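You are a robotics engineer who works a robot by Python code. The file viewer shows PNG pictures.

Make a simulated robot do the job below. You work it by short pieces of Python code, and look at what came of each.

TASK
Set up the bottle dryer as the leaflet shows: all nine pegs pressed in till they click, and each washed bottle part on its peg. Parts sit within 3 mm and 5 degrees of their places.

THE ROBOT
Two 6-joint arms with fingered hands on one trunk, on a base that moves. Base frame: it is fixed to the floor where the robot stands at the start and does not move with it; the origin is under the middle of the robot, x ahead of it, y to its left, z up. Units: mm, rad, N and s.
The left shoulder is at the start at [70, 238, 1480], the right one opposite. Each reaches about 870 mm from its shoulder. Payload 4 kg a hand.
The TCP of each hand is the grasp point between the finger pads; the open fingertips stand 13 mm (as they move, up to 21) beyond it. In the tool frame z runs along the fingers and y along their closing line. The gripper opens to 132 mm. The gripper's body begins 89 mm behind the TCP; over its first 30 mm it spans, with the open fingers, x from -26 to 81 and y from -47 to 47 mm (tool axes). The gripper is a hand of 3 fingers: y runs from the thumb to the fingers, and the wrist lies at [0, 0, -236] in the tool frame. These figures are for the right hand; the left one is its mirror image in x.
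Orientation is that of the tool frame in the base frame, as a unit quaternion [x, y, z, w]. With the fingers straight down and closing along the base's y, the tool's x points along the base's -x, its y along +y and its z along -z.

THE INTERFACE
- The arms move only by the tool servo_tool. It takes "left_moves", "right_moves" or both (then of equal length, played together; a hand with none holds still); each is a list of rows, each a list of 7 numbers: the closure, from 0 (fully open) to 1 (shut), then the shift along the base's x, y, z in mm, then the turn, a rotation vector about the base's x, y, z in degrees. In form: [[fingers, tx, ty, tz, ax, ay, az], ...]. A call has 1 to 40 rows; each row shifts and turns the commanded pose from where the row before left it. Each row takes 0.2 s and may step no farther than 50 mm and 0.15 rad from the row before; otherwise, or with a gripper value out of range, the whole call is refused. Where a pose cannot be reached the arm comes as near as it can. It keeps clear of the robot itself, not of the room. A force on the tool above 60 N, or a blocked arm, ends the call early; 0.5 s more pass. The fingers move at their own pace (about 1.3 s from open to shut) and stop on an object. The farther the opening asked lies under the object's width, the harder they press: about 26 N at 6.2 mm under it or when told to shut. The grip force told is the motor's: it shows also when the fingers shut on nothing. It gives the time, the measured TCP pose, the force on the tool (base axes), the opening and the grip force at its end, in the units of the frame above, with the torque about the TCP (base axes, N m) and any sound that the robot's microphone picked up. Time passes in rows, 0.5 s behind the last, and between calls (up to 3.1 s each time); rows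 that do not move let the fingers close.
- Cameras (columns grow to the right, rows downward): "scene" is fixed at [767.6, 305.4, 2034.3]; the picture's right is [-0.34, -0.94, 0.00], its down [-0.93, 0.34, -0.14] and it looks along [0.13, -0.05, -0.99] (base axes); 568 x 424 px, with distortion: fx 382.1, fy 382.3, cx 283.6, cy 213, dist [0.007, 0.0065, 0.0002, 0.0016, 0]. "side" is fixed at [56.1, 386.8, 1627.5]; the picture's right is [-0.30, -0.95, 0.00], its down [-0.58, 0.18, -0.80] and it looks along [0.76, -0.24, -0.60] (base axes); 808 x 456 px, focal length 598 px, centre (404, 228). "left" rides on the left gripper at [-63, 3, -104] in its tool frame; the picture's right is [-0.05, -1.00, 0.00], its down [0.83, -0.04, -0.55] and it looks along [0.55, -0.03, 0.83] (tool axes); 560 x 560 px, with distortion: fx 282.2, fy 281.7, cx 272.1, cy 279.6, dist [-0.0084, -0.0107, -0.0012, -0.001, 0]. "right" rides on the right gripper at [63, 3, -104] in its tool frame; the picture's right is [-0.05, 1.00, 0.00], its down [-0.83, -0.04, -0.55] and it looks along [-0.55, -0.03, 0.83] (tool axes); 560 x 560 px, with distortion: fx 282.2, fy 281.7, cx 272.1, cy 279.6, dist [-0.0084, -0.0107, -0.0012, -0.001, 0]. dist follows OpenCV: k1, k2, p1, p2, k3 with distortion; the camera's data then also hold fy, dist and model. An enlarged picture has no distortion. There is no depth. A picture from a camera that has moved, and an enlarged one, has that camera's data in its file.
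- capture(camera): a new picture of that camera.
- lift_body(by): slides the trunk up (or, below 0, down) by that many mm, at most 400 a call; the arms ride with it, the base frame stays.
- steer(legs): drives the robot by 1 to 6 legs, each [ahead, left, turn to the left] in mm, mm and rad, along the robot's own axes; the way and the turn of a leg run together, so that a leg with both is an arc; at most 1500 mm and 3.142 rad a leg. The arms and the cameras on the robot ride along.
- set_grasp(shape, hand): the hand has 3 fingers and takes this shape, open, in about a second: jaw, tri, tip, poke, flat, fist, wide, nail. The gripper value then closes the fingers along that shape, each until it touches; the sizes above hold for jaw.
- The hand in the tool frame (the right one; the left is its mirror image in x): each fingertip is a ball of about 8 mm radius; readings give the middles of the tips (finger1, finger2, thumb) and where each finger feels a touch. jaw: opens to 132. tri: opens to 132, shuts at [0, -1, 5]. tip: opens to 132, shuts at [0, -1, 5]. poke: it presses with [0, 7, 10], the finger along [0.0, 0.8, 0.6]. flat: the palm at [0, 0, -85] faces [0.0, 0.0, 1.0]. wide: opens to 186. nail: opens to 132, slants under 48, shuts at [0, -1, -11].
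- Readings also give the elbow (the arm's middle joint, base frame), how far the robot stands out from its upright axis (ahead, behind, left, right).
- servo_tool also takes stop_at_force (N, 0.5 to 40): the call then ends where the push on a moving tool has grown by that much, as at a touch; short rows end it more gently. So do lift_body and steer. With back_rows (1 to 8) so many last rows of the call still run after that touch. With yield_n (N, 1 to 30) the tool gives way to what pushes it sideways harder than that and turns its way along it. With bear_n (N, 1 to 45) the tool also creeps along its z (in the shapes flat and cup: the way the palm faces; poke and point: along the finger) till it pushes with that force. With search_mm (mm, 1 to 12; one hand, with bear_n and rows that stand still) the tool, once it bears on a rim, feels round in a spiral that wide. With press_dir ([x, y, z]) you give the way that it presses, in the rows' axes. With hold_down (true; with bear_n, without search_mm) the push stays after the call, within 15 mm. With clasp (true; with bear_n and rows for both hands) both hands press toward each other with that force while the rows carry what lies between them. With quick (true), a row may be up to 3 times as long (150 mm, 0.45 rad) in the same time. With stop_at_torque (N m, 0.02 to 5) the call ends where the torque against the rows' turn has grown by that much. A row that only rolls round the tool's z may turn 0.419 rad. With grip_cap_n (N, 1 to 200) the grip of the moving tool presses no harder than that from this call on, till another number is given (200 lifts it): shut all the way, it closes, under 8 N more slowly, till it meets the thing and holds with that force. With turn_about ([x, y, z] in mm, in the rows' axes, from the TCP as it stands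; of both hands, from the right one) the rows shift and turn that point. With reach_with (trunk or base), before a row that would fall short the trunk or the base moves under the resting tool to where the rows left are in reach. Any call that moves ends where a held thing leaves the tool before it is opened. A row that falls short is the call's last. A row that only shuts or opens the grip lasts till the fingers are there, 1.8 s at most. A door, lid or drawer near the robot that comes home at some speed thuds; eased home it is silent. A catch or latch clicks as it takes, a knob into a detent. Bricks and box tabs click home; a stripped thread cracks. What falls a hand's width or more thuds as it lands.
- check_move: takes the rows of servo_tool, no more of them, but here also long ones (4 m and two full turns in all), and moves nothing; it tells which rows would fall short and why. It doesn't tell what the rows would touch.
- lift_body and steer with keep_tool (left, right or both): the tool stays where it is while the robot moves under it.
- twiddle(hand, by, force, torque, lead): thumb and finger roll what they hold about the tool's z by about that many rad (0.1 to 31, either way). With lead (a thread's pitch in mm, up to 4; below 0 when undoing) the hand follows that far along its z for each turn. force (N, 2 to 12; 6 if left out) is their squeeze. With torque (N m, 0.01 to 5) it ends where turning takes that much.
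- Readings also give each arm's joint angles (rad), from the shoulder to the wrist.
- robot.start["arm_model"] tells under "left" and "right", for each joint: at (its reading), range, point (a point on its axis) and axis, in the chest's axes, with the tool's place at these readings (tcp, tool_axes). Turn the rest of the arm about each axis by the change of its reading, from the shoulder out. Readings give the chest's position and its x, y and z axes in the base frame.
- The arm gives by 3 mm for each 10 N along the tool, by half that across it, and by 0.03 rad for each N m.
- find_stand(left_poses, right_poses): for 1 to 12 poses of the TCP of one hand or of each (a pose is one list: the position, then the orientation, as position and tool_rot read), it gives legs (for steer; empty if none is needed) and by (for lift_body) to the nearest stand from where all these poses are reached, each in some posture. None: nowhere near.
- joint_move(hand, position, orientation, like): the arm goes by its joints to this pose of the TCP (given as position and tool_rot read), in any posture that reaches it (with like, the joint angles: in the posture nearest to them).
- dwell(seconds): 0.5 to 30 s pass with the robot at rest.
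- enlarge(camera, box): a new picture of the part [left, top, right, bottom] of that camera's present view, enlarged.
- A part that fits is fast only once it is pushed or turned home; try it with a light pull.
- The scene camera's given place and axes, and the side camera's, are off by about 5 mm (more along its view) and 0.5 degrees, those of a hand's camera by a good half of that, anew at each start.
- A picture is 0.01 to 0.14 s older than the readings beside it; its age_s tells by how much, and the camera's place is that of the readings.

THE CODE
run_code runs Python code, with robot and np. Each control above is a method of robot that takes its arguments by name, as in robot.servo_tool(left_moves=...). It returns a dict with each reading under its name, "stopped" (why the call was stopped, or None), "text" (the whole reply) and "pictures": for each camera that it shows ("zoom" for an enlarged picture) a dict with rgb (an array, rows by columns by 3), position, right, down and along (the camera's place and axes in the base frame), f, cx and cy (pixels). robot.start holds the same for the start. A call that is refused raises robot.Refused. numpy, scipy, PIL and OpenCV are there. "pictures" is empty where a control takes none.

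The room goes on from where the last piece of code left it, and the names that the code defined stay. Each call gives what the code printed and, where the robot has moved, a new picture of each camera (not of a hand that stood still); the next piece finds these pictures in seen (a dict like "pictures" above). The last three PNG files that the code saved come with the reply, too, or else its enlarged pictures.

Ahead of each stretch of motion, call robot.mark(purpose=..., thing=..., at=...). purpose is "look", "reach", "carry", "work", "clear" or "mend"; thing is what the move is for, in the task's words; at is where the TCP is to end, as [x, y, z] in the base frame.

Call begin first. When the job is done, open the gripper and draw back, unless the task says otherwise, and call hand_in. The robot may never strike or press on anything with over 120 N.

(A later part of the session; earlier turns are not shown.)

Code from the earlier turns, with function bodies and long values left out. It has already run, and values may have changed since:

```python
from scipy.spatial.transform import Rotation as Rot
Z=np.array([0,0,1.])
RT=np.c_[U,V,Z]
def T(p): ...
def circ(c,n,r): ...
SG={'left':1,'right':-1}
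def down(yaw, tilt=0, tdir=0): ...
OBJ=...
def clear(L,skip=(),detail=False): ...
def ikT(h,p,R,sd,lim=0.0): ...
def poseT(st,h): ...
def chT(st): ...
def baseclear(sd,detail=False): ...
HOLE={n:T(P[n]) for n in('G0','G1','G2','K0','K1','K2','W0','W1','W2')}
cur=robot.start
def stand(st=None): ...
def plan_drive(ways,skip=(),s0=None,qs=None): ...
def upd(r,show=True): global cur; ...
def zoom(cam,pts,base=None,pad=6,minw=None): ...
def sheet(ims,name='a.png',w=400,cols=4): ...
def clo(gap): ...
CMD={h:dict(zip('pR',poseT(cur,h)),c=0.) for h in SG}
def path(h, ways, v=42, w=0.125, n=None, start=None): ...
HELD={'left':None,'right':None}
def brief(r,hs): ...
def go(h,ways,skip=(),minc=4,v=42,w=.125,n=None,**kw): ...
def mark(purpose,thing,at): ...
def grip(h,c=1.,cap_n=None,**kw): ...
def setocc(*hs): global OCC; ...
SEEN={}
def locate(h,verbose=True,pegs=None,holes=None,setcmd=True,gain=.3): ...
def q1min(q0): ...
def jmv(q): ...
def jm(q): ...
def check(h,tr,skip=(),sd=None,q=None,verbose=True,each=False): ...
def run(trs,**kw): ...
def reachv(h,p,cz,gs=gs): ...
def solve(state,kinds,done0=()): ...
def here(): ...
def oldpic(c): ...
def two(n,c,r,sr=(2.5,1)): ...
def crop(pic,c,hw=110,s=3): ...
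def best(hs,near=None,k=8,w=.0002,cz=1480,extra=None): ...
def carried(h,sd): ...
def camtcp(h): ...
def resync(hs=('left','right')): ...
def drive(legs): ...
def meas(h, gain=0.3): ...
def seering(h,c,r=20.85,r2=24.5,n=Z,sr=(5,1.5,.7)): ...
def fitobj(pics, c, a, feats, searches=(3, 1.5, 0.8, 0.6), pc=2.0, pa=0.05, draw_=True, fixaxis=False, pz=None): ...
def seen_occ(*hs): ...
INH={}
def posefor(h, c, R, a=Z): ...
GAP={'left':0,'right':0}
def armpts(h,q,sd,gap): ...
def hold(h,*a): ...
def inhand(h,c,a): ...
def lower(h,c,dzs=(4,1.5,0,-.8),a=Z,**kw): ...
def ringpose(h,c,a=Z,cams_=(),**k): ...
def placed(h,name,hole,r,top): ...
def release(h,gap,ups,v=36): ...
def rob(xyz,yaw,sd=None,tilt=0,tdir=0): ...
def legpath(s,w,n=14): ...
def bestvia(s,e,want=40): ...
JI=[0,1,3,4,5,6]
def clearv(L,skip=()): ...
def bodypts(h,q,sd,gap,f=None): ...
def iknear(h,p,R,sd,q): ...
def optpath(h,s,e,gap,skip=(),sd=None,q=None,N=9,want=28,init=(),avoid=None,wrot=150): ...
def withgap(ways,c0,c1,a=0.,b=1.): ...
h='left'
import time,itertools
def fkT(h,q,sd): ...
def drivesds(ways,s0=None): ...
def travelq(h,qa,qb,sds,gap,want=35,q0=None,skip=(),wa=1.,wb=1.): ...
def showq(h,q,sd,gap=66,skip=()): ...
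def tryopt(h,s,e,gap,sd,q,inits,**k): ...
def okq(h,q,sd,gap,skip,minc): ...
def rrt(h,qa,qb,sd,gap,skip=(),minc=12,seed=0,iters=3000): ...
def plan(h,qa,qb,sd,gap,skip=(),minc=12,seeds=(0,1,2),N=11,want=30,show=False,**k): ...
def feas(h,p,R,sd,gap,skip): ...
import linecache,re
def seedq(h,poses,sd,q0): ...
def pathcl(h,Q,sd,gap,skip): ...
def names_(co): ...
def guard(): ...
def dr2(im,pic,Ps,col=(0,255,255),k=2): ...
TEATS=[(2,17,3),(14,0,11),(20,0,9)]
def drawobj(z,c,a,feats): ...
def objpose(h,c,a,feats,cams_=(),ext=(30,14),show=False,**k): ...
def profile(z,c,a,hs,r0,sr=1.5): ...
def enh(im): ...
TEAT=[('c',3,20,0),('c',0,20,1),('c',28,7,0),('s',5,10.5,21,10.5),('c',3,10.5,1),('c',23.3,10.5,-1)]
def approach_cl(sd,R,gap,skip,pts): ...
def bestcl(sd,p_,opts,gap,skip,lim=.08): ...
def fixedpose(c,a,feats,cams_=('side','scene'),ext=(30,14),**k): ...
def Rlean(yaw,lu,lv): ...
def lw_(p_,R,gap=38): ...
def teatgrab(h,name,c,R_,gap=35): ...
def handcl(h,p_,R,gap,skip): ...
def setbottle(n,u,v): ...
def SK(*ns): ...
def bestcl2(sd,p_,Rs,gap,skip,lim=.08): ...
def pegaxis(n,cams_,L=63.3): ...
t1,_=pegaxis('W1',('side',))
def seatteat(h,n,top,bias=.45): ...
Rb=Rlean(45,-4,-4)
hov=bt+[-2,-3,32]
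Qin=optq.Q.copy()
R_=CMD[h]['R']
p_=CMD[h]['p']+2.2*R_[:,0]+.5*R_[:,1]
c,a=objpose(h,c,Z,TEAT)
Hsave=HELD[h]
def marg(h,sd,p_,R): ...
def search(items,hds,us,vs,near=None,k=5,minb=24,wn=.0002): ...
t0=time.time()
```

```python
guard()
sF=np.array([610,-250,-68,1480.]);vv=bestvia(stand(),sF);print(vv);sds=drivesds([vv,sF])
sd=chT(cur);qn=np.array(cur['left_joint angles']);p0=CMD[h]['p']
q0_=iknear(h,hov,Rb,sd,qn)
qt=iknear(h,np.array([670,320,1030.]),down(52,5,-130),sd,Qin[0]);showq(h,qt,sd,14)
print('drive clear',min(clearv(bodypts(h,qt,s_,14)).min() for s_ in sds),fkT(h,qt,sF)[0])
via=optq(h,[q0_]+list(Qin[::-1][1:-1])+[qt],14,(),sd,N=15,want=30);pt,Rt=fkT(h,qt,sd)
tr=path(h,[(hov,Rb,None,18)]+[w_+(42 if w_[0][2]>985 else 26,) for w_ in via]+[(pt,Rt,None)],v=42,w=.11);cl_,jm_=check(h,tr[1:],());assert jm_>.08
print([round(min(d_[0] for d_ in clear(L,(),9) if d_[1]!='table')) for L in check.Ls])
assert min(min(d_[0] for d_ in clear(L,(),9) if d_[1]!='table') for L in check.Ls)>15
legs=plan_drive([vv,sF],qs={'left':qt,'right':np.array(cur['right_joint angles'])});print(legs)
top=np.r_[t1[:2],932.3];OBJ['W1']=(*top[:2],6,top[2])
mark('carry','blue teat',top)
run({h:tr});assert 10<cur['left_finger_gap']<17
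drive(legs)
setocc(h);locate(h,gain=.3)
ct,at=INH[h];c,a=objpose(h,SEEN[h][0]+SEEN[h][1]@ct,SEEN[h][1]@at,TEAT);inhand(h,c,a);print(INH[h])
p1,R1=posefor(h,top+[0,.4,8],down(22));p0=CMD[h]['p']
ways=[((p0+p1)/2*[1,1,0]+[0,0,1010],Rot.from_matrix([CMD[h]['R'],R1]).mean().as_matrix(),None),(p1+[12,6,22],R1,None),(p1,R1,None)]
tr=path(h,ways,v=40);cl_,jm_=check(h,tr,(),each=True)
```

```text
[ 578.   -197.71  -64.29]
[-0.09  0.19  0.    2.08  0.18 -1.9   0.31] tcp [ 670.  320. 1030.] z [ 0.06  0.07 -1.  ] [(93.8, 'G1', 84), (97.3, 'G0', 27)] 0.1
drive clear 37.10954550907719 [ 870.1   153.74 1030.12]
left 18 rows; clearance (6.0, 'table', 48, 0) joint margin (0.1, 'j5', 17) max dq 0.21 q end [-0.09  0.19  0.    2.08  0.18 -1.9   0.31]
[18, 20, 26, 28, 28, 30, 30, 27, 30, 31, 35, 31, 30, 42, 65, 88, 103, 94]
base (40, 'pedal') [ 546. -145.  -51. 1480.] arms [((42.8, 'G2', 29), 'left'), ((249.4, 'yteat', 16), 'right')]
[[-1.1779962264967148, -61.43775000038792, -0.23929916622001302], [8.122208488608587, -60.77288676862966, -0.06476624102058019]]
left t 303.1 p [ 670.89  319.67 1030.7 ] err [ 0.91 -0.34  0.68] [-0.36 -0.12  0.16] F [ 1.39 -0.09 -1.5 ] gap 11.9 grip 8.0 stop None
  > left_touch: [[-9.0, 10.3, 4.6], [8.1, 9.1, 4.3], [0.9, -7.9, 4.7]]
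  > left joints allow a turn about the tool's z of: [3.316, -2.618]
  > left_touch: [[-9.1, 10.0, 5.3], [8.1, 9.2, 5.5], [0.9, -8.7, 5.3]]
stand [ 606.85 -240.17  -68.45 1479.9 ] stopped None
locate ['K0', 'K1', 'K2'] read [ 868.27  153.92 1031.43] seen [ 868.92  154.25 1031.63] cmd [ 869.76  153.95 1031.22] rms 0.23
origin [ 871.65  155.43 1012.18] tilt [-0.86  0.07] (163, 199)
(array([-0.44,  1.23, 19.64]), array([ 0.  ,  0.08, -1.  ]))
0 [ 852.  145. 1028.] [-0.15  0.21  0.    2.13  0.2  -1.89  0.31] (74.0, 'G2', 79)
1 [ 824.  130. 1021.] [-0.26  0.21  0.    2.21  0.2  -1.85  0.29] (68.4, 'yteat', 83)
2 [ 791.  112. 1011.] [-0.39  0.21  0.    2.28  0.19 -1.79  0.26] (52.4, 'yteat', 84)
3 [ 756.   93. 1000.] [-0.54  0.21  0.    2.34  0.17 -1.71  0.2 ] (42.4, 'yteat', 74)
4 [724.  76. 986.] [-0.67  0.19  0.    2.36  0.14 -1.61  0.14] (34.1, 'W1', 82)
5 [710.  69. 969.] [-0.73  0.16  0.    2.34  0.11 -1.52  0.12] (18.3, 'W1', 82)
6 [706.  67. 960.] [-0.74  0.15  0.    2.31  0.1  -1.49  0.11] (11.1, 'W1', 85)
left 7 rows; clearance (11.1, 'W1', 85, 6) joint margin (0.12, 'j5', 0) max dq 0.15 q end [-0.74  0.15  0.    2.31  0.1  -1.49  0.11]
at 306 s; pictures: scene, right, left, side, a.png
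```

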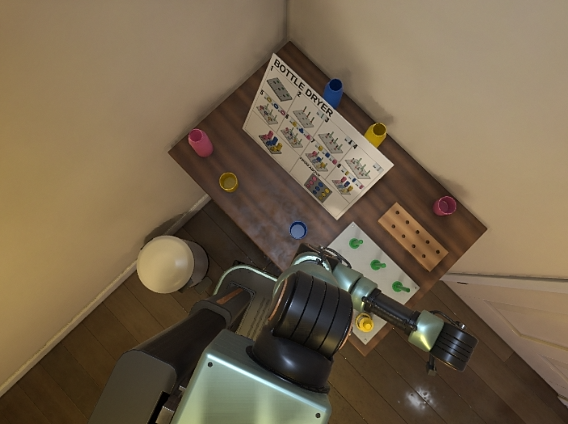

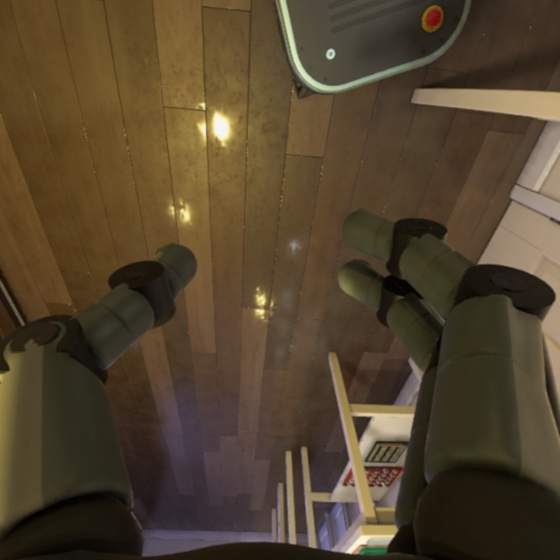

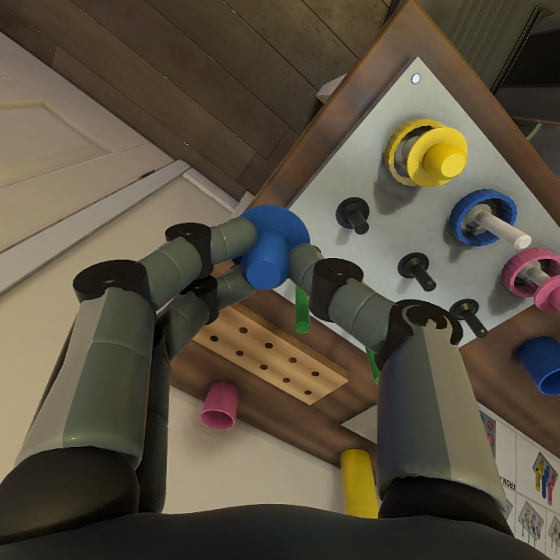

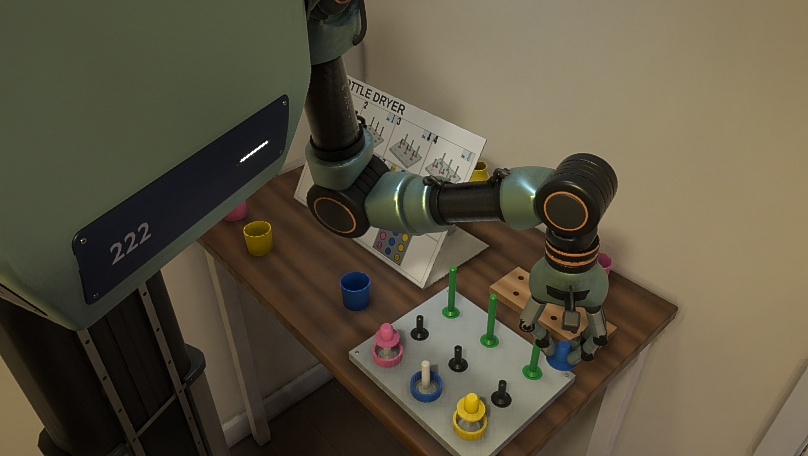

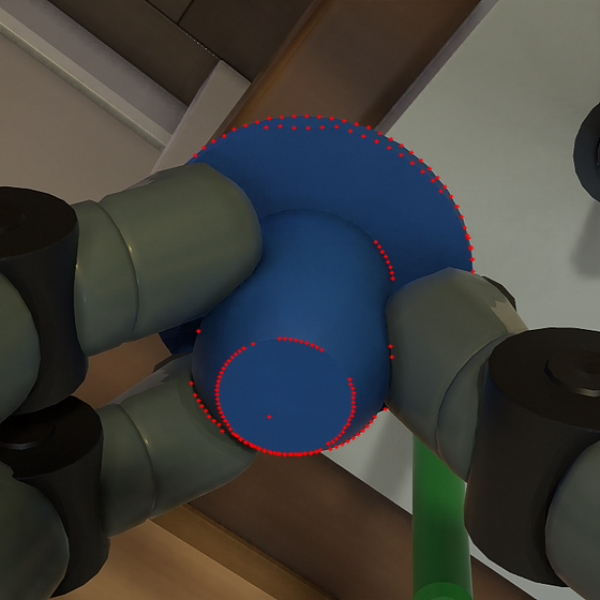

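```python
guard()
run({h:tr})
setocc(h);locate(h,gain=.4)
ct,at=INH[h];c,a=objpose(h,SEEN[h][0]+SEEN[h][1]@ct,SEEN[h][1]@at,TEAT,('side',))
inhand(h,c,a);print(INH[h],'teat-top',c-top)
```

```text
left t 307.7 p [703.31  70.91 959.  ] err [-2.74  4.3  -0.79] [-0.1  -0.17 -0.06] F [ 0.18 -0.08  0.1 ] gap 11.7 grip 7.9 stop None
  > left_touch: [[-9.3, 9.6, 4.9], [8.0, 9.0, 5.2], [-0.3, -8.1, 4.8]]
  > left joints allow a turn about the tool's z of: [2.967, -2.793]
locate ['G0', 'G1', 'K2'] read [701.78  70.49 959.09] seen [703.06  70.7  959.38] cmd [706.05  66.61 959.79] rms 0.4
origin [705.81  71.29 940.17] tilt [-0.43 -0.45] (355, 410)
(array([-0.48,  1.29, 19.37]), array([-0.  ,  0.07, -1.  ])) teat-top [-2.88  4.41  7.87]
at 308 s; pictures: scene, right, left, side, a.png
```

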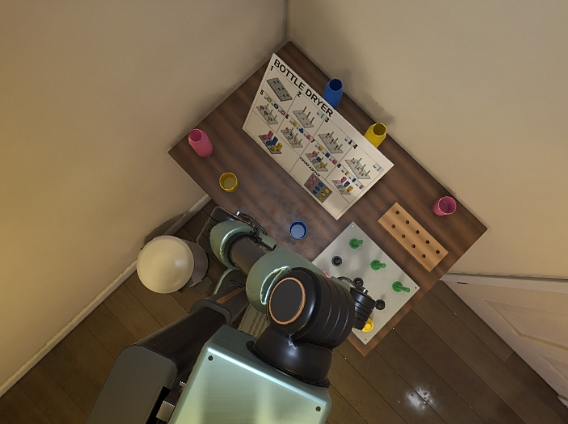

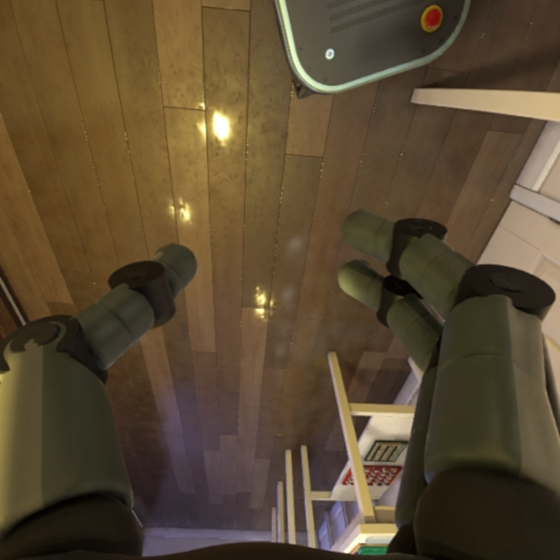

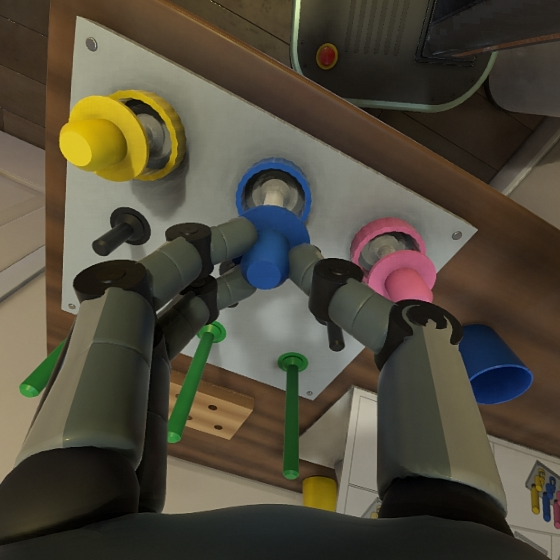

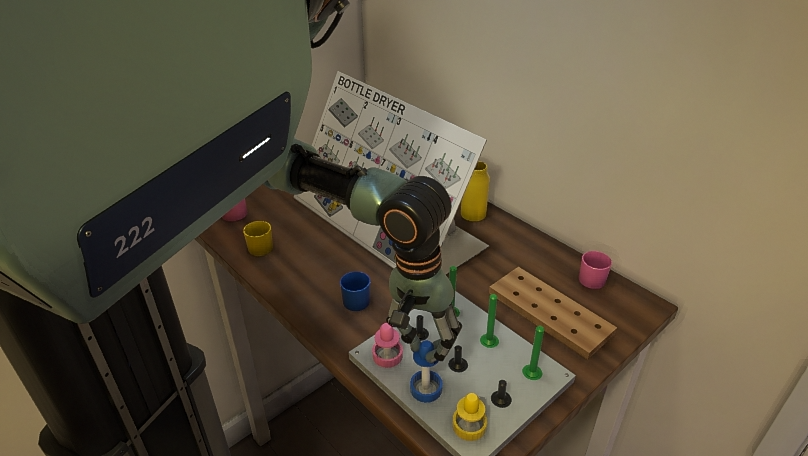

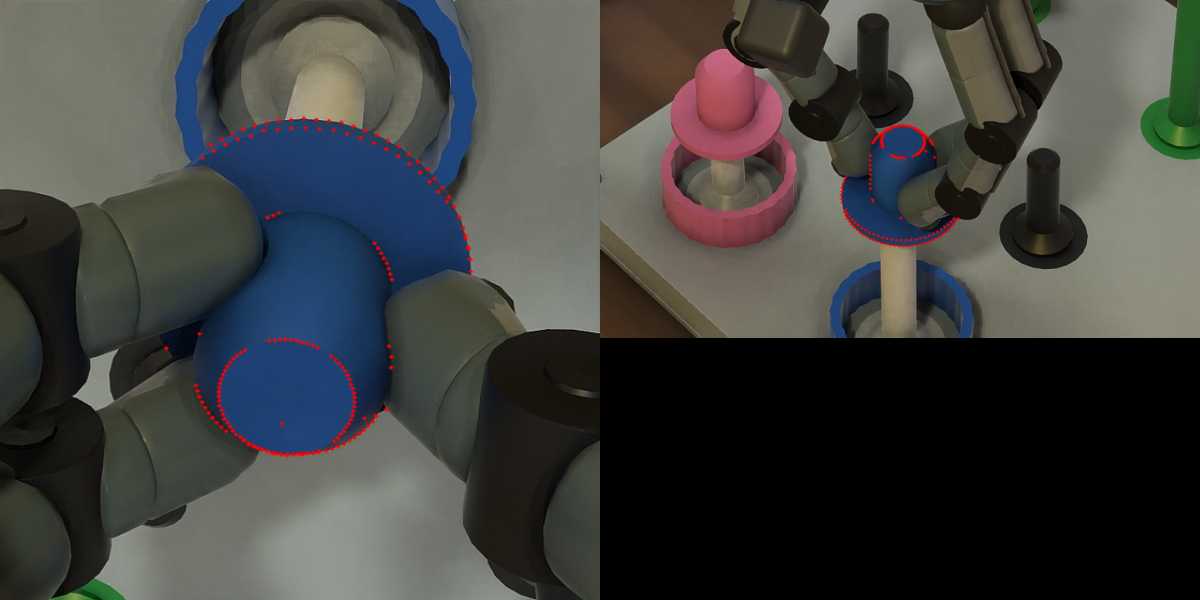

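```python
guard()
print(cur['text']); print(stand())
for d_ in([3,-4.3,0],[3,-4.3,-28],[6,-10,0],[6,-10,-28],[8,-20,0]):
    print(d_,robot.check_move(left_moves=[[1.,*(RT@np.array(d_,float)),0,0,0]])['text'][:300])
```

```text
time: 307.7
left_position: [616.1, 177.8, 959.0]
left_tool_rot: [0.929, -0.369, -0.014, 0.036]
left_ft_force: [-0.2, 0.0, 0.1]
left_moment: [0.0, 0.01, 0.01]
left_finger_gap: 11.7
left_finger_force: 7.9
left_shape: jaw
left_fingertips: [[-11.2, 15.0, 5.0], [11.9, 15.1, 4.2], [0.4, -14.2, 4.3]]
left_touch: [[-9.3, 9.6, 4.9], [8.0, 9.0, 5.2], [-0.3, -8.1, 4.8]]
left_joint angles: [-0.757, 0.154, 0.0, 2.321, 0.105, -1.482, 0.108]
left_elbow: [864.3, 397.5, 1231.6]
right_position: [203.8, 538.7, 1004.4]
right_tool_rot: [0.96, 0.282, -0.003, 0.002]
right_ft_force: [0.8, 0.2, 0.0]
right_moment: [-0.02, -0.01, -0.01]
right_finger_gap: 59.8
right_finger_force: 0.0
right_shape: tri
right_fingertips: [[12.2, 36.8, 5.0], [-11.8, 38.8, 5.5], [0.8, -39.4, 3.6]]
right_joint angles: [-0.642, 0.489, 0.0, 2.388, 0.386, -1.669, -0.979]
right_elbow: [338.8, 829.5, 1238.7]
left joints allow a turn about the tool's z of: [2.967, -2.793]
trunk travel left (down, up): [-926.0, 14.0]
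robot x, y, heading: [574.1, 500.4, -2.334]
stands out: [274.0, 247.0, 341.0, 460.0]
chest position: [571.4, 504.3, 1480.4]
chest axes: [[-0.6887, -0.725, 0.0], [0.725, -0.6887, 0.0002], [-0.0001, 0.0002, 1.0]]
[ 606.52 -239.68  -68.45 1480.4 ]
[3, -4.3, 0] every row is in reach
left fingertips at the last pose, as now bent (base frame): [[591.0, 178.0, 956.0], [609.0, 162.0, 956.0], [620.0, 191.0, 955.0]]
[3, -4.3, -28] every row is in reach
left fingertips at the last pose, as now bent (base frame): [[591.0, 178.0, 928.0], [609.0, 162.0, 928.0], [620.0, 191.0, 927.0]]
[6, -10, 0] every row is in reach
left fingertips at the last pose, as now bent (base frame): [[586.0, 182.0, 956.0], [604.0, 166.0, 956.0], [615.0, 194.0, 955.0]]
[6, -10, -28] every row is in reach
left fingertips at the last pose, as now bent (base frame): [[586.0, 182.0, 928.0], [604.0, 166.0, 928.0], [615.0, 194.0, 927.0]]
[8, -20, 0] every row is in reach
left fingertips at the last pose, as now bent (base frame): [[580.0, 190.0, 956.0], [598.0, 174.0, 956.0], [609.0, 203.0, 955.0]]
at 308 s; pictures: scene, side
```

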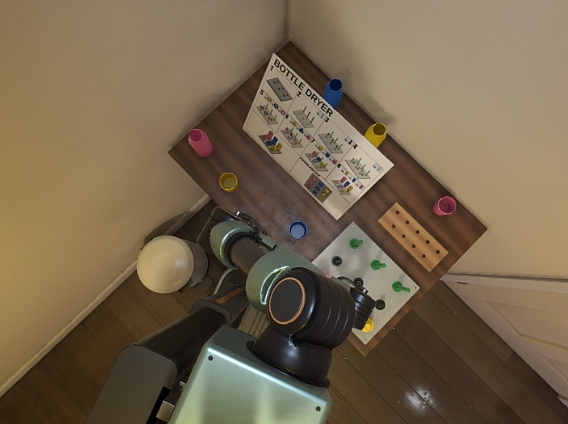

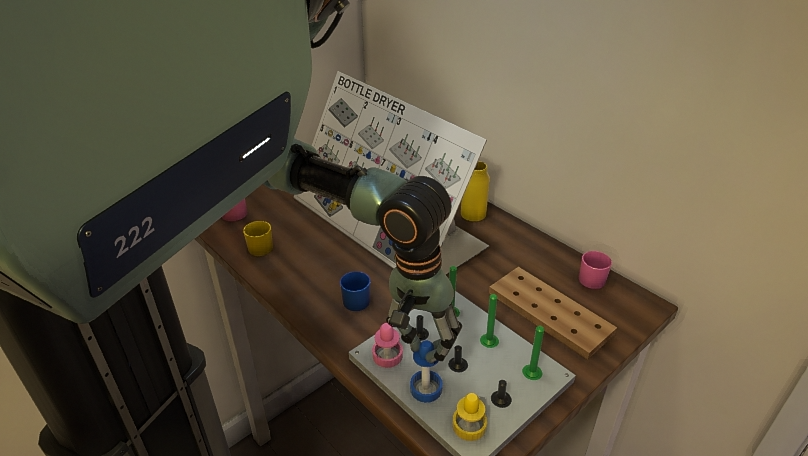

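```python
guard()
def truecmd(h,n=6):
    tp=np.array(cur[h+'_fingertips']).mean(0);out=[]
    for k in range(n):
        d_=np.array([1,1,1.])*(k/n-.5)
        t_=robot.check_move(**{h+'_moves':[[CMD[h]['c'],*d_,0,0,0]]})['text'];m_=re.search(r'\(base frame\): (\[\[.*?\]\])',t_)
        out.append(T(np.array(eval(m_.group(1))).mean(0)-d_)-CMD[h]['R']@tp)
    return np.mean(out,0)
print(truecmd(h),'CMD',CMD[h]['p'],'seen',SEEN[h][0])
print(truecmd('right'),CMD['right']['p'],poseT(cur,'right')[0])
```

```text
[704.21  69.85 959.39] CMD [704.86  68.24 959.63] seen [703.06  70.7  959.38]
[ 926.92 -429.66 1004.77] [ 929.22 -432.97 1002.99] [ 926.85 -429.36 1004.4 ]
at 308 s; pictures: scene, side
```

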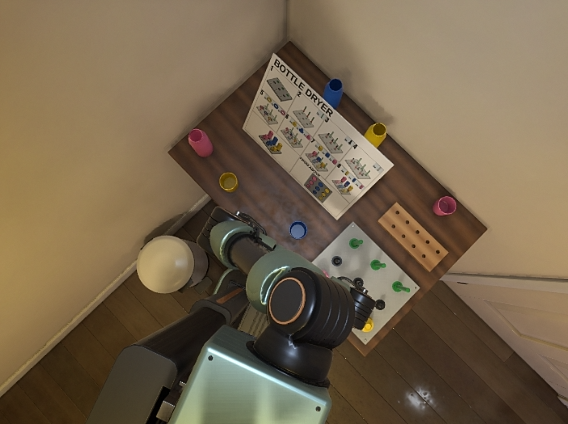

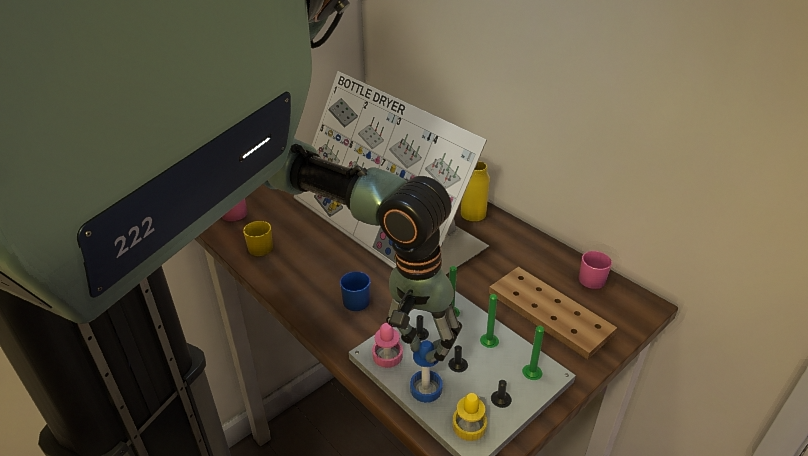

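```python
guard()
tc=truecmd(h);CMD[h]['p']=tc+.4*(SEEN[h][0]-tc);CMD['right']['p']=truecmd('right')
def drive(legs):
    r=upd(robot.steer(legs=legs),False);resync()
    for h_ in SG: CMD[h_]['p']=truecmd(h_)
    brief(r,[]);print('stand',stand(),'stopped',r['stopped']);assert not r['stopped'];return r
guard()
c,a=seatteat(h,'W1',top)
```

```text
left t 310.4 p [706.32  66.44 930.8 ] err [ 0.06 -1.14  5.06] [ 0.09 -0.02 -0.15] F [ 0.63 -0.07  1.8 ] gap 11.7 grip 7.6 stop stopped in row 11 (left hand): the force on the tool changed by as much as was asked; the commanded pose now lies on the row's line, as far along as the tool got
  > left_touch: [[-9.0, 10.1, 5.4], [8.2, 8.9, 4.5], [-0.6, -8.8, 4.8]]
  > left joints allow a turn about the tool's z of: [2.967, -2.793]
  > stopped in row 11 (left hand): the force on the tool changed by as much as was asked; the commanded pose now lies on the row's line, as far along as the tool got
locate ['G0', 'G1', 'K0', 'K2'] read [703.66  67.81 930.54] seen [705.09  67.97 930.02] cmd [706.32  66.44 930.8 ] rms 0.43
origin [707.73  68.64 910.8 ] tilt [-0.45 -1.  ] (359, 403)
teat-hole [-1.34 -0.78 41.83] in hand [-0.27  1.36 19.36]
at 310 s; pictures: scene, left, side, a.png
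```

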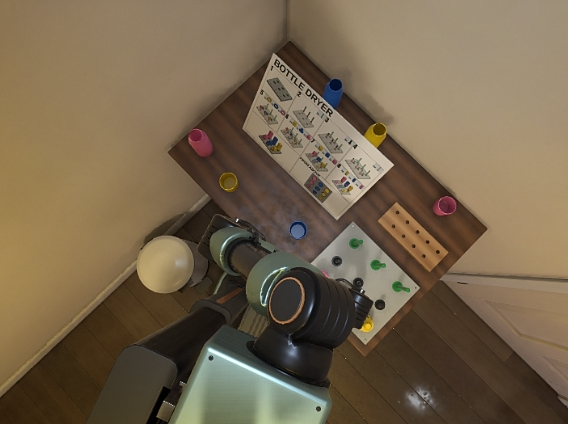

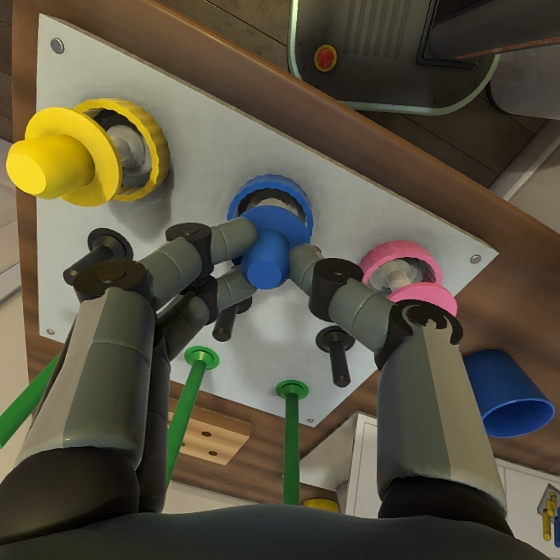

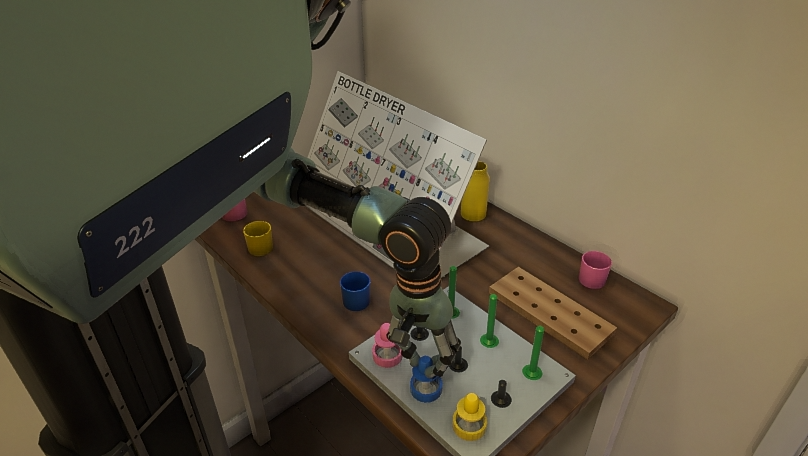

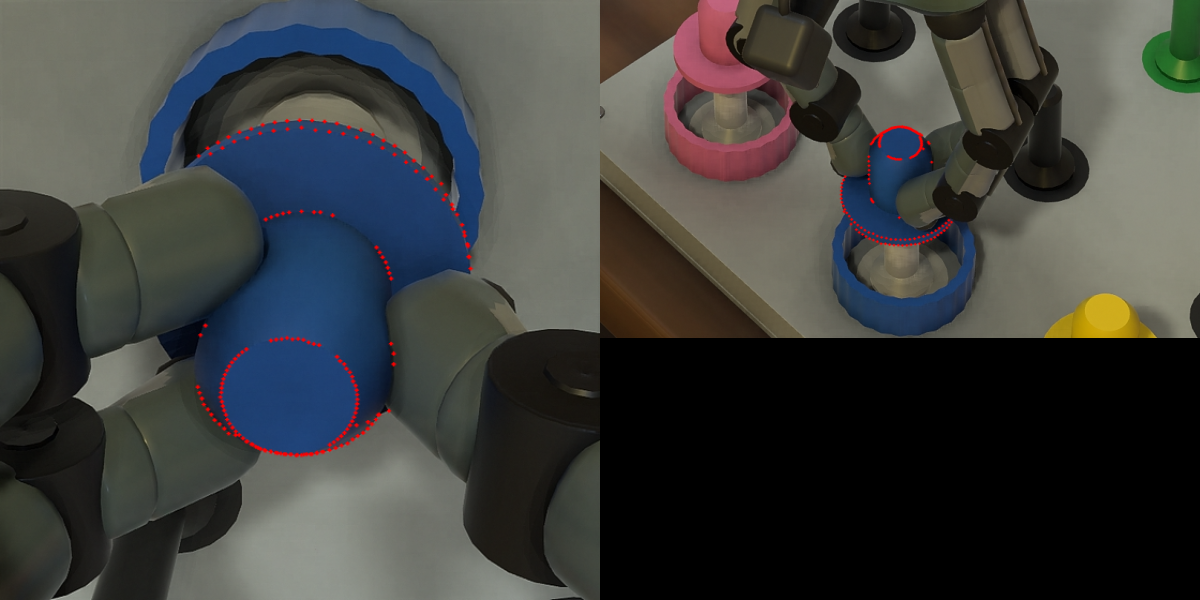

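```python
guard()
s_=dict(CMD[h]);s_['p']=s_['p']+[1.2,.7,.3]
run({h:[s_]})
setocc(h);locate(h,gain=.0)
ct,at=INH[h];c,a=objpose(h,SEEN[h][0]+SEEN[h][1]@ct,SEEN[h][1]@at,TEAT,('side',));print(c-HOLE['W1'])
```

```text
left t 311.5 p [708.09  68.38 931.5 ] err [0.57 1.24 0.4 ] [-0.   -0.16 -0.  ] F [-1.01  0.68  0.5 ] gap 11.7 grip 7.8 stop None
  > left_touch: [[-9.4, 10.1, 4.0], [8.7, 8.6, 4.6], [0.0, -8.1, 5.3]]
  > left joints allow a turn about the tool's z of: [2.967, -2.793]
locate ['G0', 'G1', 'K0', 'K2'] read [706.73  69.28 930.41] seen [707.62  68.73 930.05] cmd [707.52  67.14 931.1 ] rms 0.41
origin [710.15  69.32 911.  ] tilt [-0.06 -0.99] (354, 405)
[ 1.09 -0.1  42.03]
at 312 s; pictures: scene, side, a.png
```

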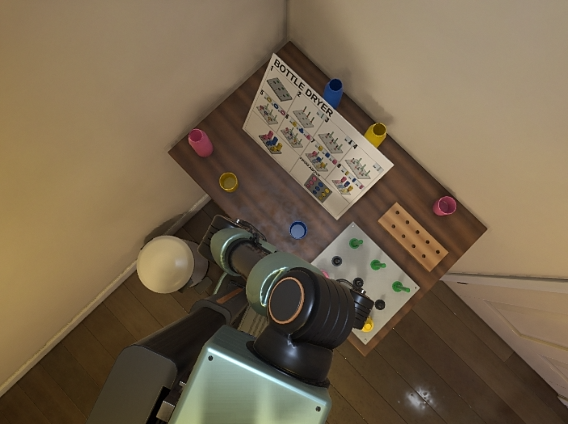

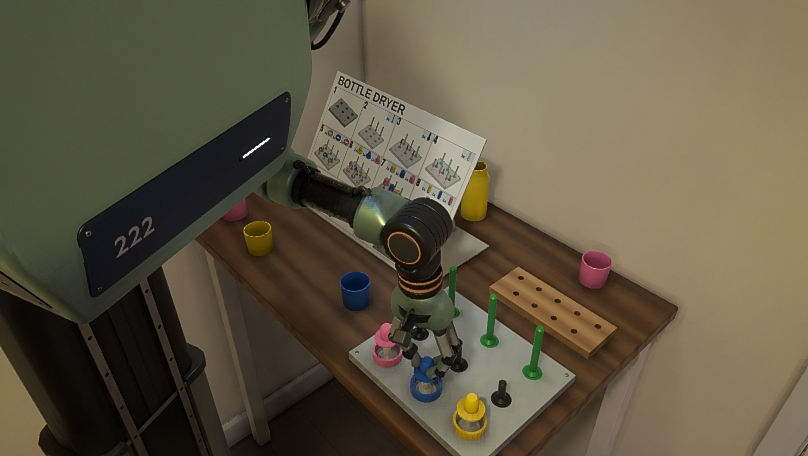

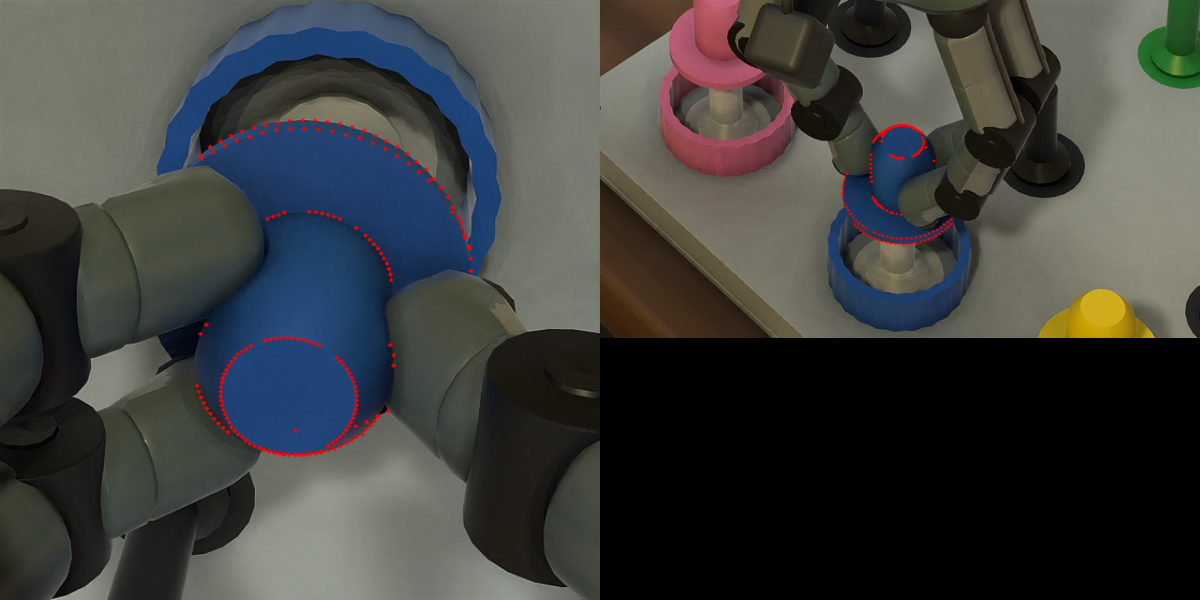

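```python
guard()
HELD[h]=None;OBJ['bteat']=(709.8,69.2,20,939.)
sd=chT(cur);qn=np.array(cur['left_joint angles'])
pc=np.array([730.3,492.1,895.]);Rc=down(5)
p0=CMD[h]['p'];GAP[h]=12;zt_=-CMD[h]['R'][:,2]
s0=(p0+[0,0,48],CMD[h]['R']);e0=(pc+[0,-4,42],Rc)
via=optpath(h,s0,e0,60,N=7,want=28)
via=withgap(via,clo(36),clo(74))
tr=release(h,34,[(p0+22*zt_,None,None),(s0[0],None,None)]+via+[(pc+[0,0,32],Rc,clo(74))],v=42)
cl_,jm_=check(h,tr,('bteat','W1'),each=True)
```

```text
0 [708.  67. 931.] [-0.71  0.1   0.    2.21  0.07 -1.43  0.06] (28.6, 'pteat', 24)
1 [708.  67. 931.] [-0.71  0.1   0.    2.21  0.07 -1.43  0.06] (26.9, 'pteat', 25)
2 [708.  67. 931.] [-0.71  0.1   0.    2.21  0.07 -1.43  0.06] (25.0, 'pteat', 25)
3 [706.  67. 952.] [-0.73  0.11  0.    2.28  0.08 -1.48  0.08] (33.7, 'pteat', 27)
4 [707.  68. 979.] [-0.73  0.14  0.    2.37  0.1  -1.57  0.1 ] (48.0, 'pteat', 29)
5 [707.  98. 966.] [-0.67  0.28  0.    2.29  0.18 -1.58  0.05] (41.2, 'pteat', 29)
6 [707. 132. 948.] [-0.6   0.4   0.    2.18  0.28 -1.56 -0.02] (30.7, 'K1', 9)
7 [707. 170. 933.] [-0.54  0.51  0.    2.07  0.38 -1.53 -0.13] (24.1, 'K1', 19)
8 [706. 210. 925.] [-0.48  0.6   0.    1.96  0.47 -1.5  -0.2 ] (16.9, 'G1', 9)
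9 [705. 251. 921.] [-0.41  0.67  0.    1.84  0.54 -1.49 -0.25] (22.1, 'G1', 19)
10 [708. 292. 918.] [-0.34  0.72  0.    1.72  0.6  -1.47 -0.34] (32.8, 'G1', 41)
11 [713. 333. 918.] [-0.25  0.75  0.    1.59  0.65 -1.45 -0.44] (47.3, 'G1', 40)
12 [719. 374. 920.] [-0.16  0.78  0.    1.44  0.71 -1.42 -0.53] (78.2, 'pcap', 9)
13 [725. 414. 926.] [-0.06  0.81  0.    1.28  0.78 -1.38 -0.62] (44.3, 'pcap', 9)
14 [728. 455. 927.] [ 0.06  0.82  0.    1.08  0.82 -1.33 -0.71] (20.1, 'pcap', 9)
15 [730. 482. 927.] [ 0.16  0.82  0.    0.92  0.84 -1.3  -0.79] (17.4, 'pcap', 9)
16 [730. 492. 927.] [ 0.21  0.82  0.    0.85  0.84 -1.28 -0.82] (18.4, 'pcap', 29)
left 17 rows; clearance (16.9, 'G1', 9, 8) joint margin (0.15, 'j3', 4) max dq 0.2 q end [ 0.21  0.82  0.    0.85  0.84 -1.28 -0.82]
at 312 s; pictures: none, as the robot has not moved
```

```python
guard()
from contextlib import contextmanager
@contextmanager
def fat(names=('G0','G1','G2'),r=40):
    old={n:OBJ[n] for n in names if n in OBJ}
    for n,o_ in old.items(): OBJ[n]=(o_[0],o_[1],r,o_[3])
    try: yield
    finally: OBJ.update(old)
qa=iknear(h,*s0,sd,qn);qb=iknear(h,*e0,sd,qa)
K=[qa]+seedq(h,[((712,215,1012),down(15,12,-90))],sd,qa)+[qb]
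with fat():
    via=optq(h,K,56,(),sd,N=7,want=24)
    via=withgap(via,clo(36),clo(74),.3,1)
    tr=release(h,34,[(p0+22*zt_,None,None),(s0[0],None,None)]+via+[(pc+[0,0,32],Rc,clo(74))],v=42)
    cl_,jm_=check(h,tr,('bteat','W1'),each=True)
assert cl_>15 and jm_>.08
mark('clear','blue teat',s0[0]);mark('reach','pink cap',pc)
run({h:tr});meas(h)
CAPF=[('c',51.3,27,0),('c',51.3,25.2,0),('s',4,24.5,47,26.8),('c',0,24.3,1)]
c,a=objpose(h,np.r_[pc[:2],850.8],Z,CAPF,('side','scene'),ext=(38,28),searches=(4,2,1,.6),pc=4,show=True)
print(c-SEEN[h][0])
```

```text
0 [708.  67. 931.] [-0.71  0.1   0.    2.21  0.07 -1.43  0.06] (28.6, 'pteat', 24)
1 [708.  67. 931.] [-0.71  0.1   0.    2.21  0.07 -1.43  0.06] (26.9, 'pteat', 25)
2 [708.  67. 931.] [-0.71  0.1   0.    2.21  0.07 -1.43  0.06] (25.0, 'pteat', 25)
3 [706.  67. 951.] [-0.73  0.11  0.    2.28  0.08 -1.48  0.07] (33.5, 'pteat', 27)
4 [708.  69. 982.] [-0.73  0.14  0.    2.38  0.1  -1.58  0.1 ] (50.3, 'yteat', 19)
5 [714. 111. 992.] [-0.65  0.39  0.    2.36  0.27 -1.62  0.17] (45.5, 'G1', 9)
6 [ 720.  150. 1003.] [-0.59  0.61  0.    2.32  0.42 -1.63  0.21] (24.3, 'G1', 9)
7 [ 725.  190. 1009.] [-0.53  0.78  0.    2.26  0.56 -1.6   0.22] (23.2, 'G1', 29)
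8 [ 729.  230. 1012.] [-0.48  0.91  0.    2.17  0.68 -1.55  0.18] (23.3, 'G2', 19)
9 [ 733.  270. 1008.] [-0.43  0.98  0.    2.05  0.77 -1.5   0.1 ] (22.2, 'G2', 19)
10 [ 734.  309. 1000.] [-0.38  1.    0.    1.91  0.83 -1.45 -0.01] (42.6, 'G2', 19)
11 [735. 348. 989.] [-0.31  0.99  0.    1.75  0.87 -1.42 -0.15] (75.5, 'G2', 18)
12 [735. 386. 976.] [-0.21  0.96  0.    1.57  0.89 -1.4  -0.3 ] (91.5, 'pcap', 9)
13 [734. 424. 962.] [-0.1   0.92  0.    1.37  0.9  -1.37 -0.47] (60.5, 'pcap', 9)
14 [732. 461. 945.] [ 0.04  0.87  0.    1.13  0.88 -1.34 -0.64] (34.6, 'pcap', 9)
15 [731. 483. 932.] [ 0.15  0.83  0.    0.94  0.85 -1.3  -0.77] (22.3, 'pcap', 9)
16 [730. 492. 927.] [ 0.21  0.82  0.    0.85  0.84 -1.28 -0.82] (18.4, 'pcap', 29)
left 17 rows; clearance (18.4, 'pcap', 29, 16) joint margin (0.14, 'j3', 4) max dq 0.25 q end [ 0.21  0.82  0.    0.85  0.84 -1.28 -0.82]
left t 317.0 p [731.79 493.76 926.3 ] err [ 1.49  1.66 -0.7 ] [0.03 0.16 0.12] F [-1.15 -0.35 -0.8 ] gap 74.3 grip 0.1 stop None
  > left joints allow a turn about the tool's z of: [2.094, -3.665]
origin [728.85 492.78 849.71] tilt [-0.34  0.3 ] (353, 554)
[ -1.01  -1.41 -74.13]
at 317 s; pictures: scene, left, side, a.png
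```

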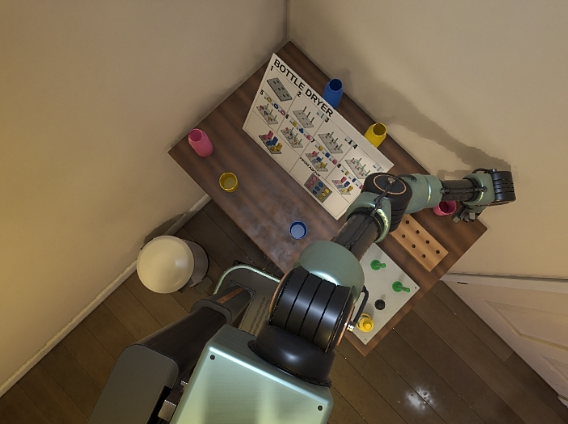

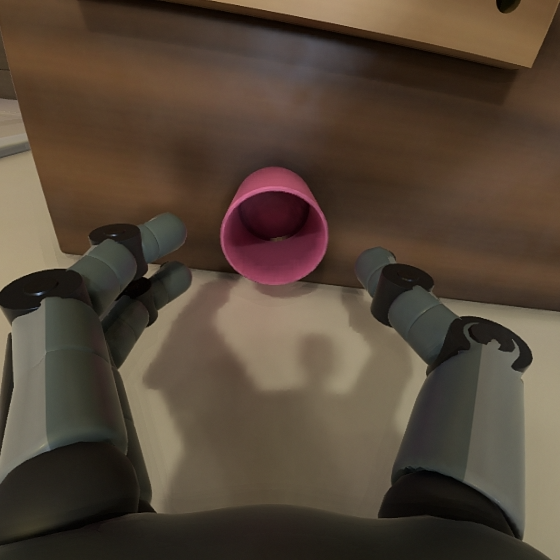

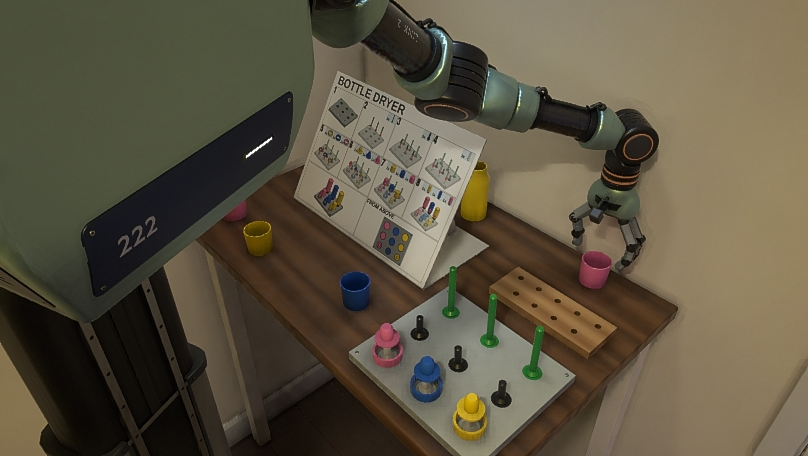

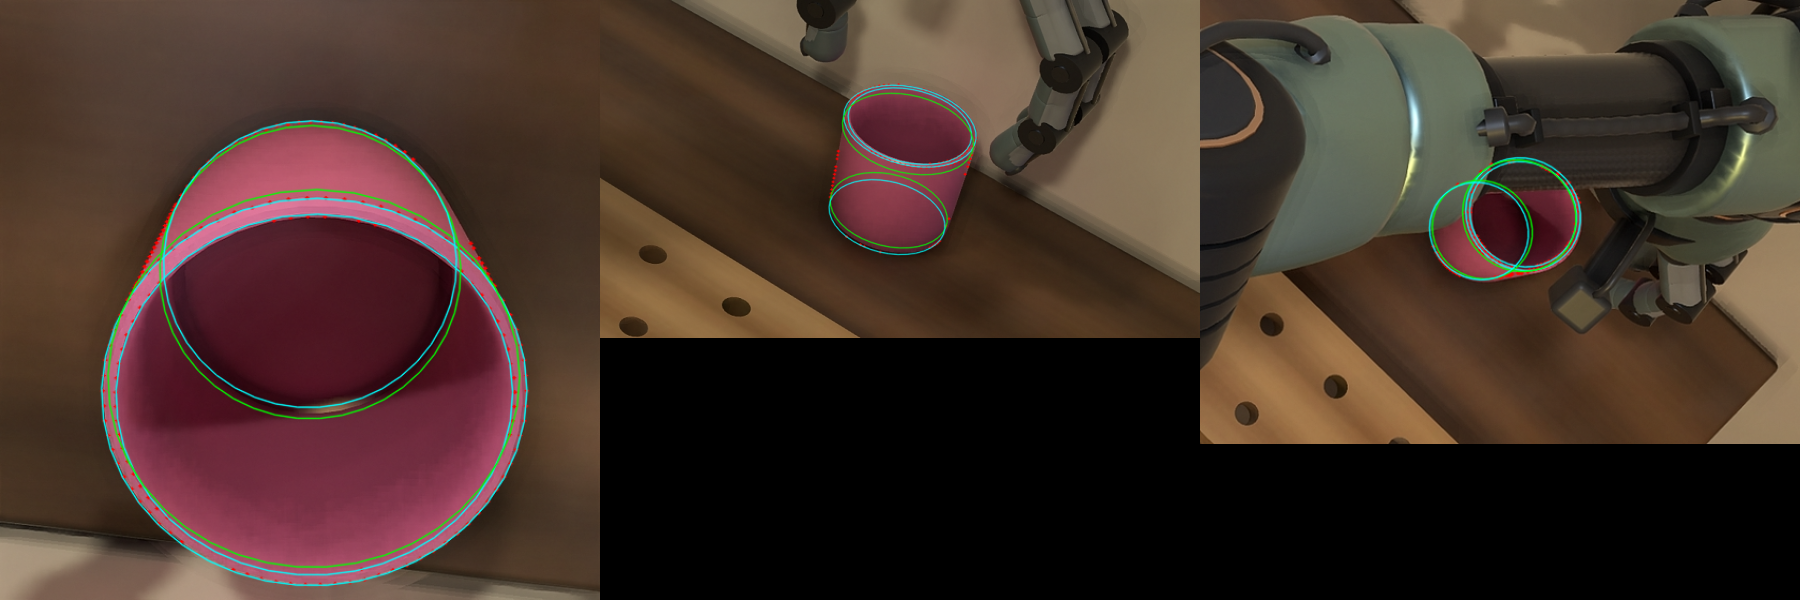

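```python
guard();setocc()
LM={}
for n_,hn in(('pteat','W0'),('bteat','W1'),('yteat','W2')):
    c_,a_=fixedpose(HOLE[hn]+[0,0,42],Z,TEAT,('side',),pz=.15);print(n_,c_-HOLE[hn]);LM[n_]=(c_+3*a_,20.)
for n_ in('bcap','ycap'):
    c_,a_=fixedpose(np.r_[OBJ[n_][:2],850.8],Z,CAPF[:2],('side','scene'),ext=(38,28),pa=.001)
    z_=zoom('side',circ(c_+[0,0,28],Z,38),pad=6)
    print(n_,[(o_[0],o_[1].mean().round(2)) for o_ in profile(z_,c_,Z,np.arange(1,50,4.),26,2.5)])
z_=zoom('side',circ(np.r_[OBJ['bcap'][:2],876],Z,30),pad=2,minw=60)
sheet([enh(z_['rgb'])],w=900)
```

```text
origin [619.01  68.97 911.04] tilt [ 0.21 -1.05] (196, 232)
pteat [-0.23 -0.28 42.  ]
origin [709.98  69.47 910.96] tilt [-0.02 -0.48] (197, 241)
bteat [ 0.91  0.05 41.99]
origin [799.49  69.01 910.97] tilt [ 0.24 -0.89] (233, 270)
yteat [ 0.5  -0.52 41.99]
origin [471.87 120.9  851.3 ] tilt [-0.  0.] (226, 320)
bcap [(np.float64(1.0), np.float64(25.0)), (np.float64(5.0), np.float64(25.05)), (np.float64(9.0), np.float64(25.25)), (np.float64(13.0), np.float64(25.35)), (np.float64(17.0), np.float64(25.45)), (np.float64(21.0), np.float64(25.65)), (np.float64(25.0), np.float64(25.95)), (np.float64(29.0), np.float64(26.05)), (np.float64(33.0), np.float64(26.25)), (np.float64(37.0), np.float64(26.35)), (np.float64(41.0), np.float64(24.8)), (np.float64(45.0), np.float64(25.5)), (np.float64(49.0), np.float64(26.0))]
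origin [218.45  73.04 851.15] tilt [-0. -0.] (258, 316)
ycap [(np.float64(1.0), np.float64(24.85)), (np.float64(5.0), np.float64(25.05)), (np.float64(9.0), np.float64(25.25)), (np.float64(13.0), np.float64(25.4)), (np.float64(17.0), np.float64(25.6)), (np.float64(21.0), np.float64(25.75)), (np.float64(25.0), np.float64(25.95)), (np.float64(29.0), np.float64(26.15)), (np.float64(33.0), np.float64(26.3)), (np.float64(37.0), np.float64(26.5)), (np.float64(41.0), np.float64(26.65)), (np.float64(45.0), np.float64(26.3)), (np.float64(49.0), np.float64(26.95))]
at 317 s; pictures: a.png
```

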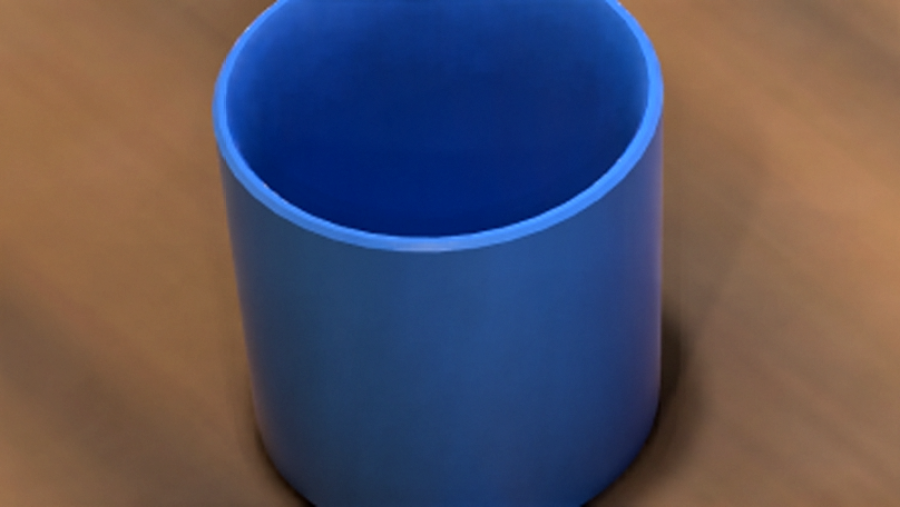

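```python
guard()
HC=51.5
CAPF=[('c',HC,27.05,0),('c',HC,25.1,0),('s',3,25,47,26.85),('c',0,24.85,1)]
CAPS=[(6,19,6.5),(19,19,7),(32,20,6.5),(45,21,6.5)]
def capgrab(h,name,c,R_,gap=70):
    ball=c+[0,0,HC-11]
    tgt=ball-4.6*R_[:,2]-.9*R_[:,1]+.7*(CMD[h]['p']-SEEN[h][0]);print(tgt)
    go(h,[(tgt,R_,clo(gap))],skip=(name,),v=15)
    meas(h)
    c,a=objpose(h,c,Z,CAPF,ext=(38,28),pa=.01)
    d_=(c+[0,0,HC-11]-SEEN[h][0])@SEEN[h][1];print('ball-p',d_)
    if np.abs(d_-[0,.9,4.6]).max()<3:
        grip(h,1.,10);meas(h);c,a=objpose(h,c,Z,CAPF,ext=(38,28));hold(h,name,c,a,CAPS);print(INH[h])
    return c,a
c,a=objpose(h,np.r_[729,493,849.8],Z,CAPF,ext=(38,28),pa=.01)
c,a=capgrab(h,'pcap',c,Rc)
```

```text
origin [728.47 493.18 850.39] tilt [ 0.04 -0.21] (166, 183)
[727.99 492.03 897.3 ]
left 4 rows; clearance (26.2, 'bwall', 55, 0) joint margin (0.69, 'j3', 3) max dq 0.06 q end [ 0.26  0.77  0.    0.72  0.8  -1.21 -0.88]
left t 318.1 p [728.21 492.44 896.5 ] err [ 0.22  0.4  -0.8 ] [-0.48  0.08  0.17] F [ 0.64 -0.29 -0.4 ] gap 70.8 grip 0.1 stop None
  > left joints allow a turn about the tool's z of: [2.094, -3.84]
origin [729.99 491.11 851.34] tilt [ 0.06 -0.37] (168, 202)
ball-p [-0.06  0.88  3.82]
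left t 319.8 p [727.8  492.74 896.7 ] err [-0.39  0.78 -0.23] [-0.17  0.06  0.14] F [-0.07  0.8   0.3 ] gap 46.7 grip 9.9 stop None
  > left_touch: [[-9.4, 25.9, 5.0], [8.8, 24.9, 4.8], [0.3, -24.6, 3.5]]
  > left joints allow a turn about the tool's z of: [2.094, -3.84]
  tips [[-12.0, 32.0, 5.3], [11.6, 32.6, 5.0], [0.3, -30.9, 4.2]]
origin [729.39 491.43 852.9 ] tilt [ 0.54 -0.36] (169, 200)
(array([ 0.35,  0.71, 42.93]), array([-0.01,  0.01, -1.  ]))
at 320 s; pictures: scene, left, side, a.png
```

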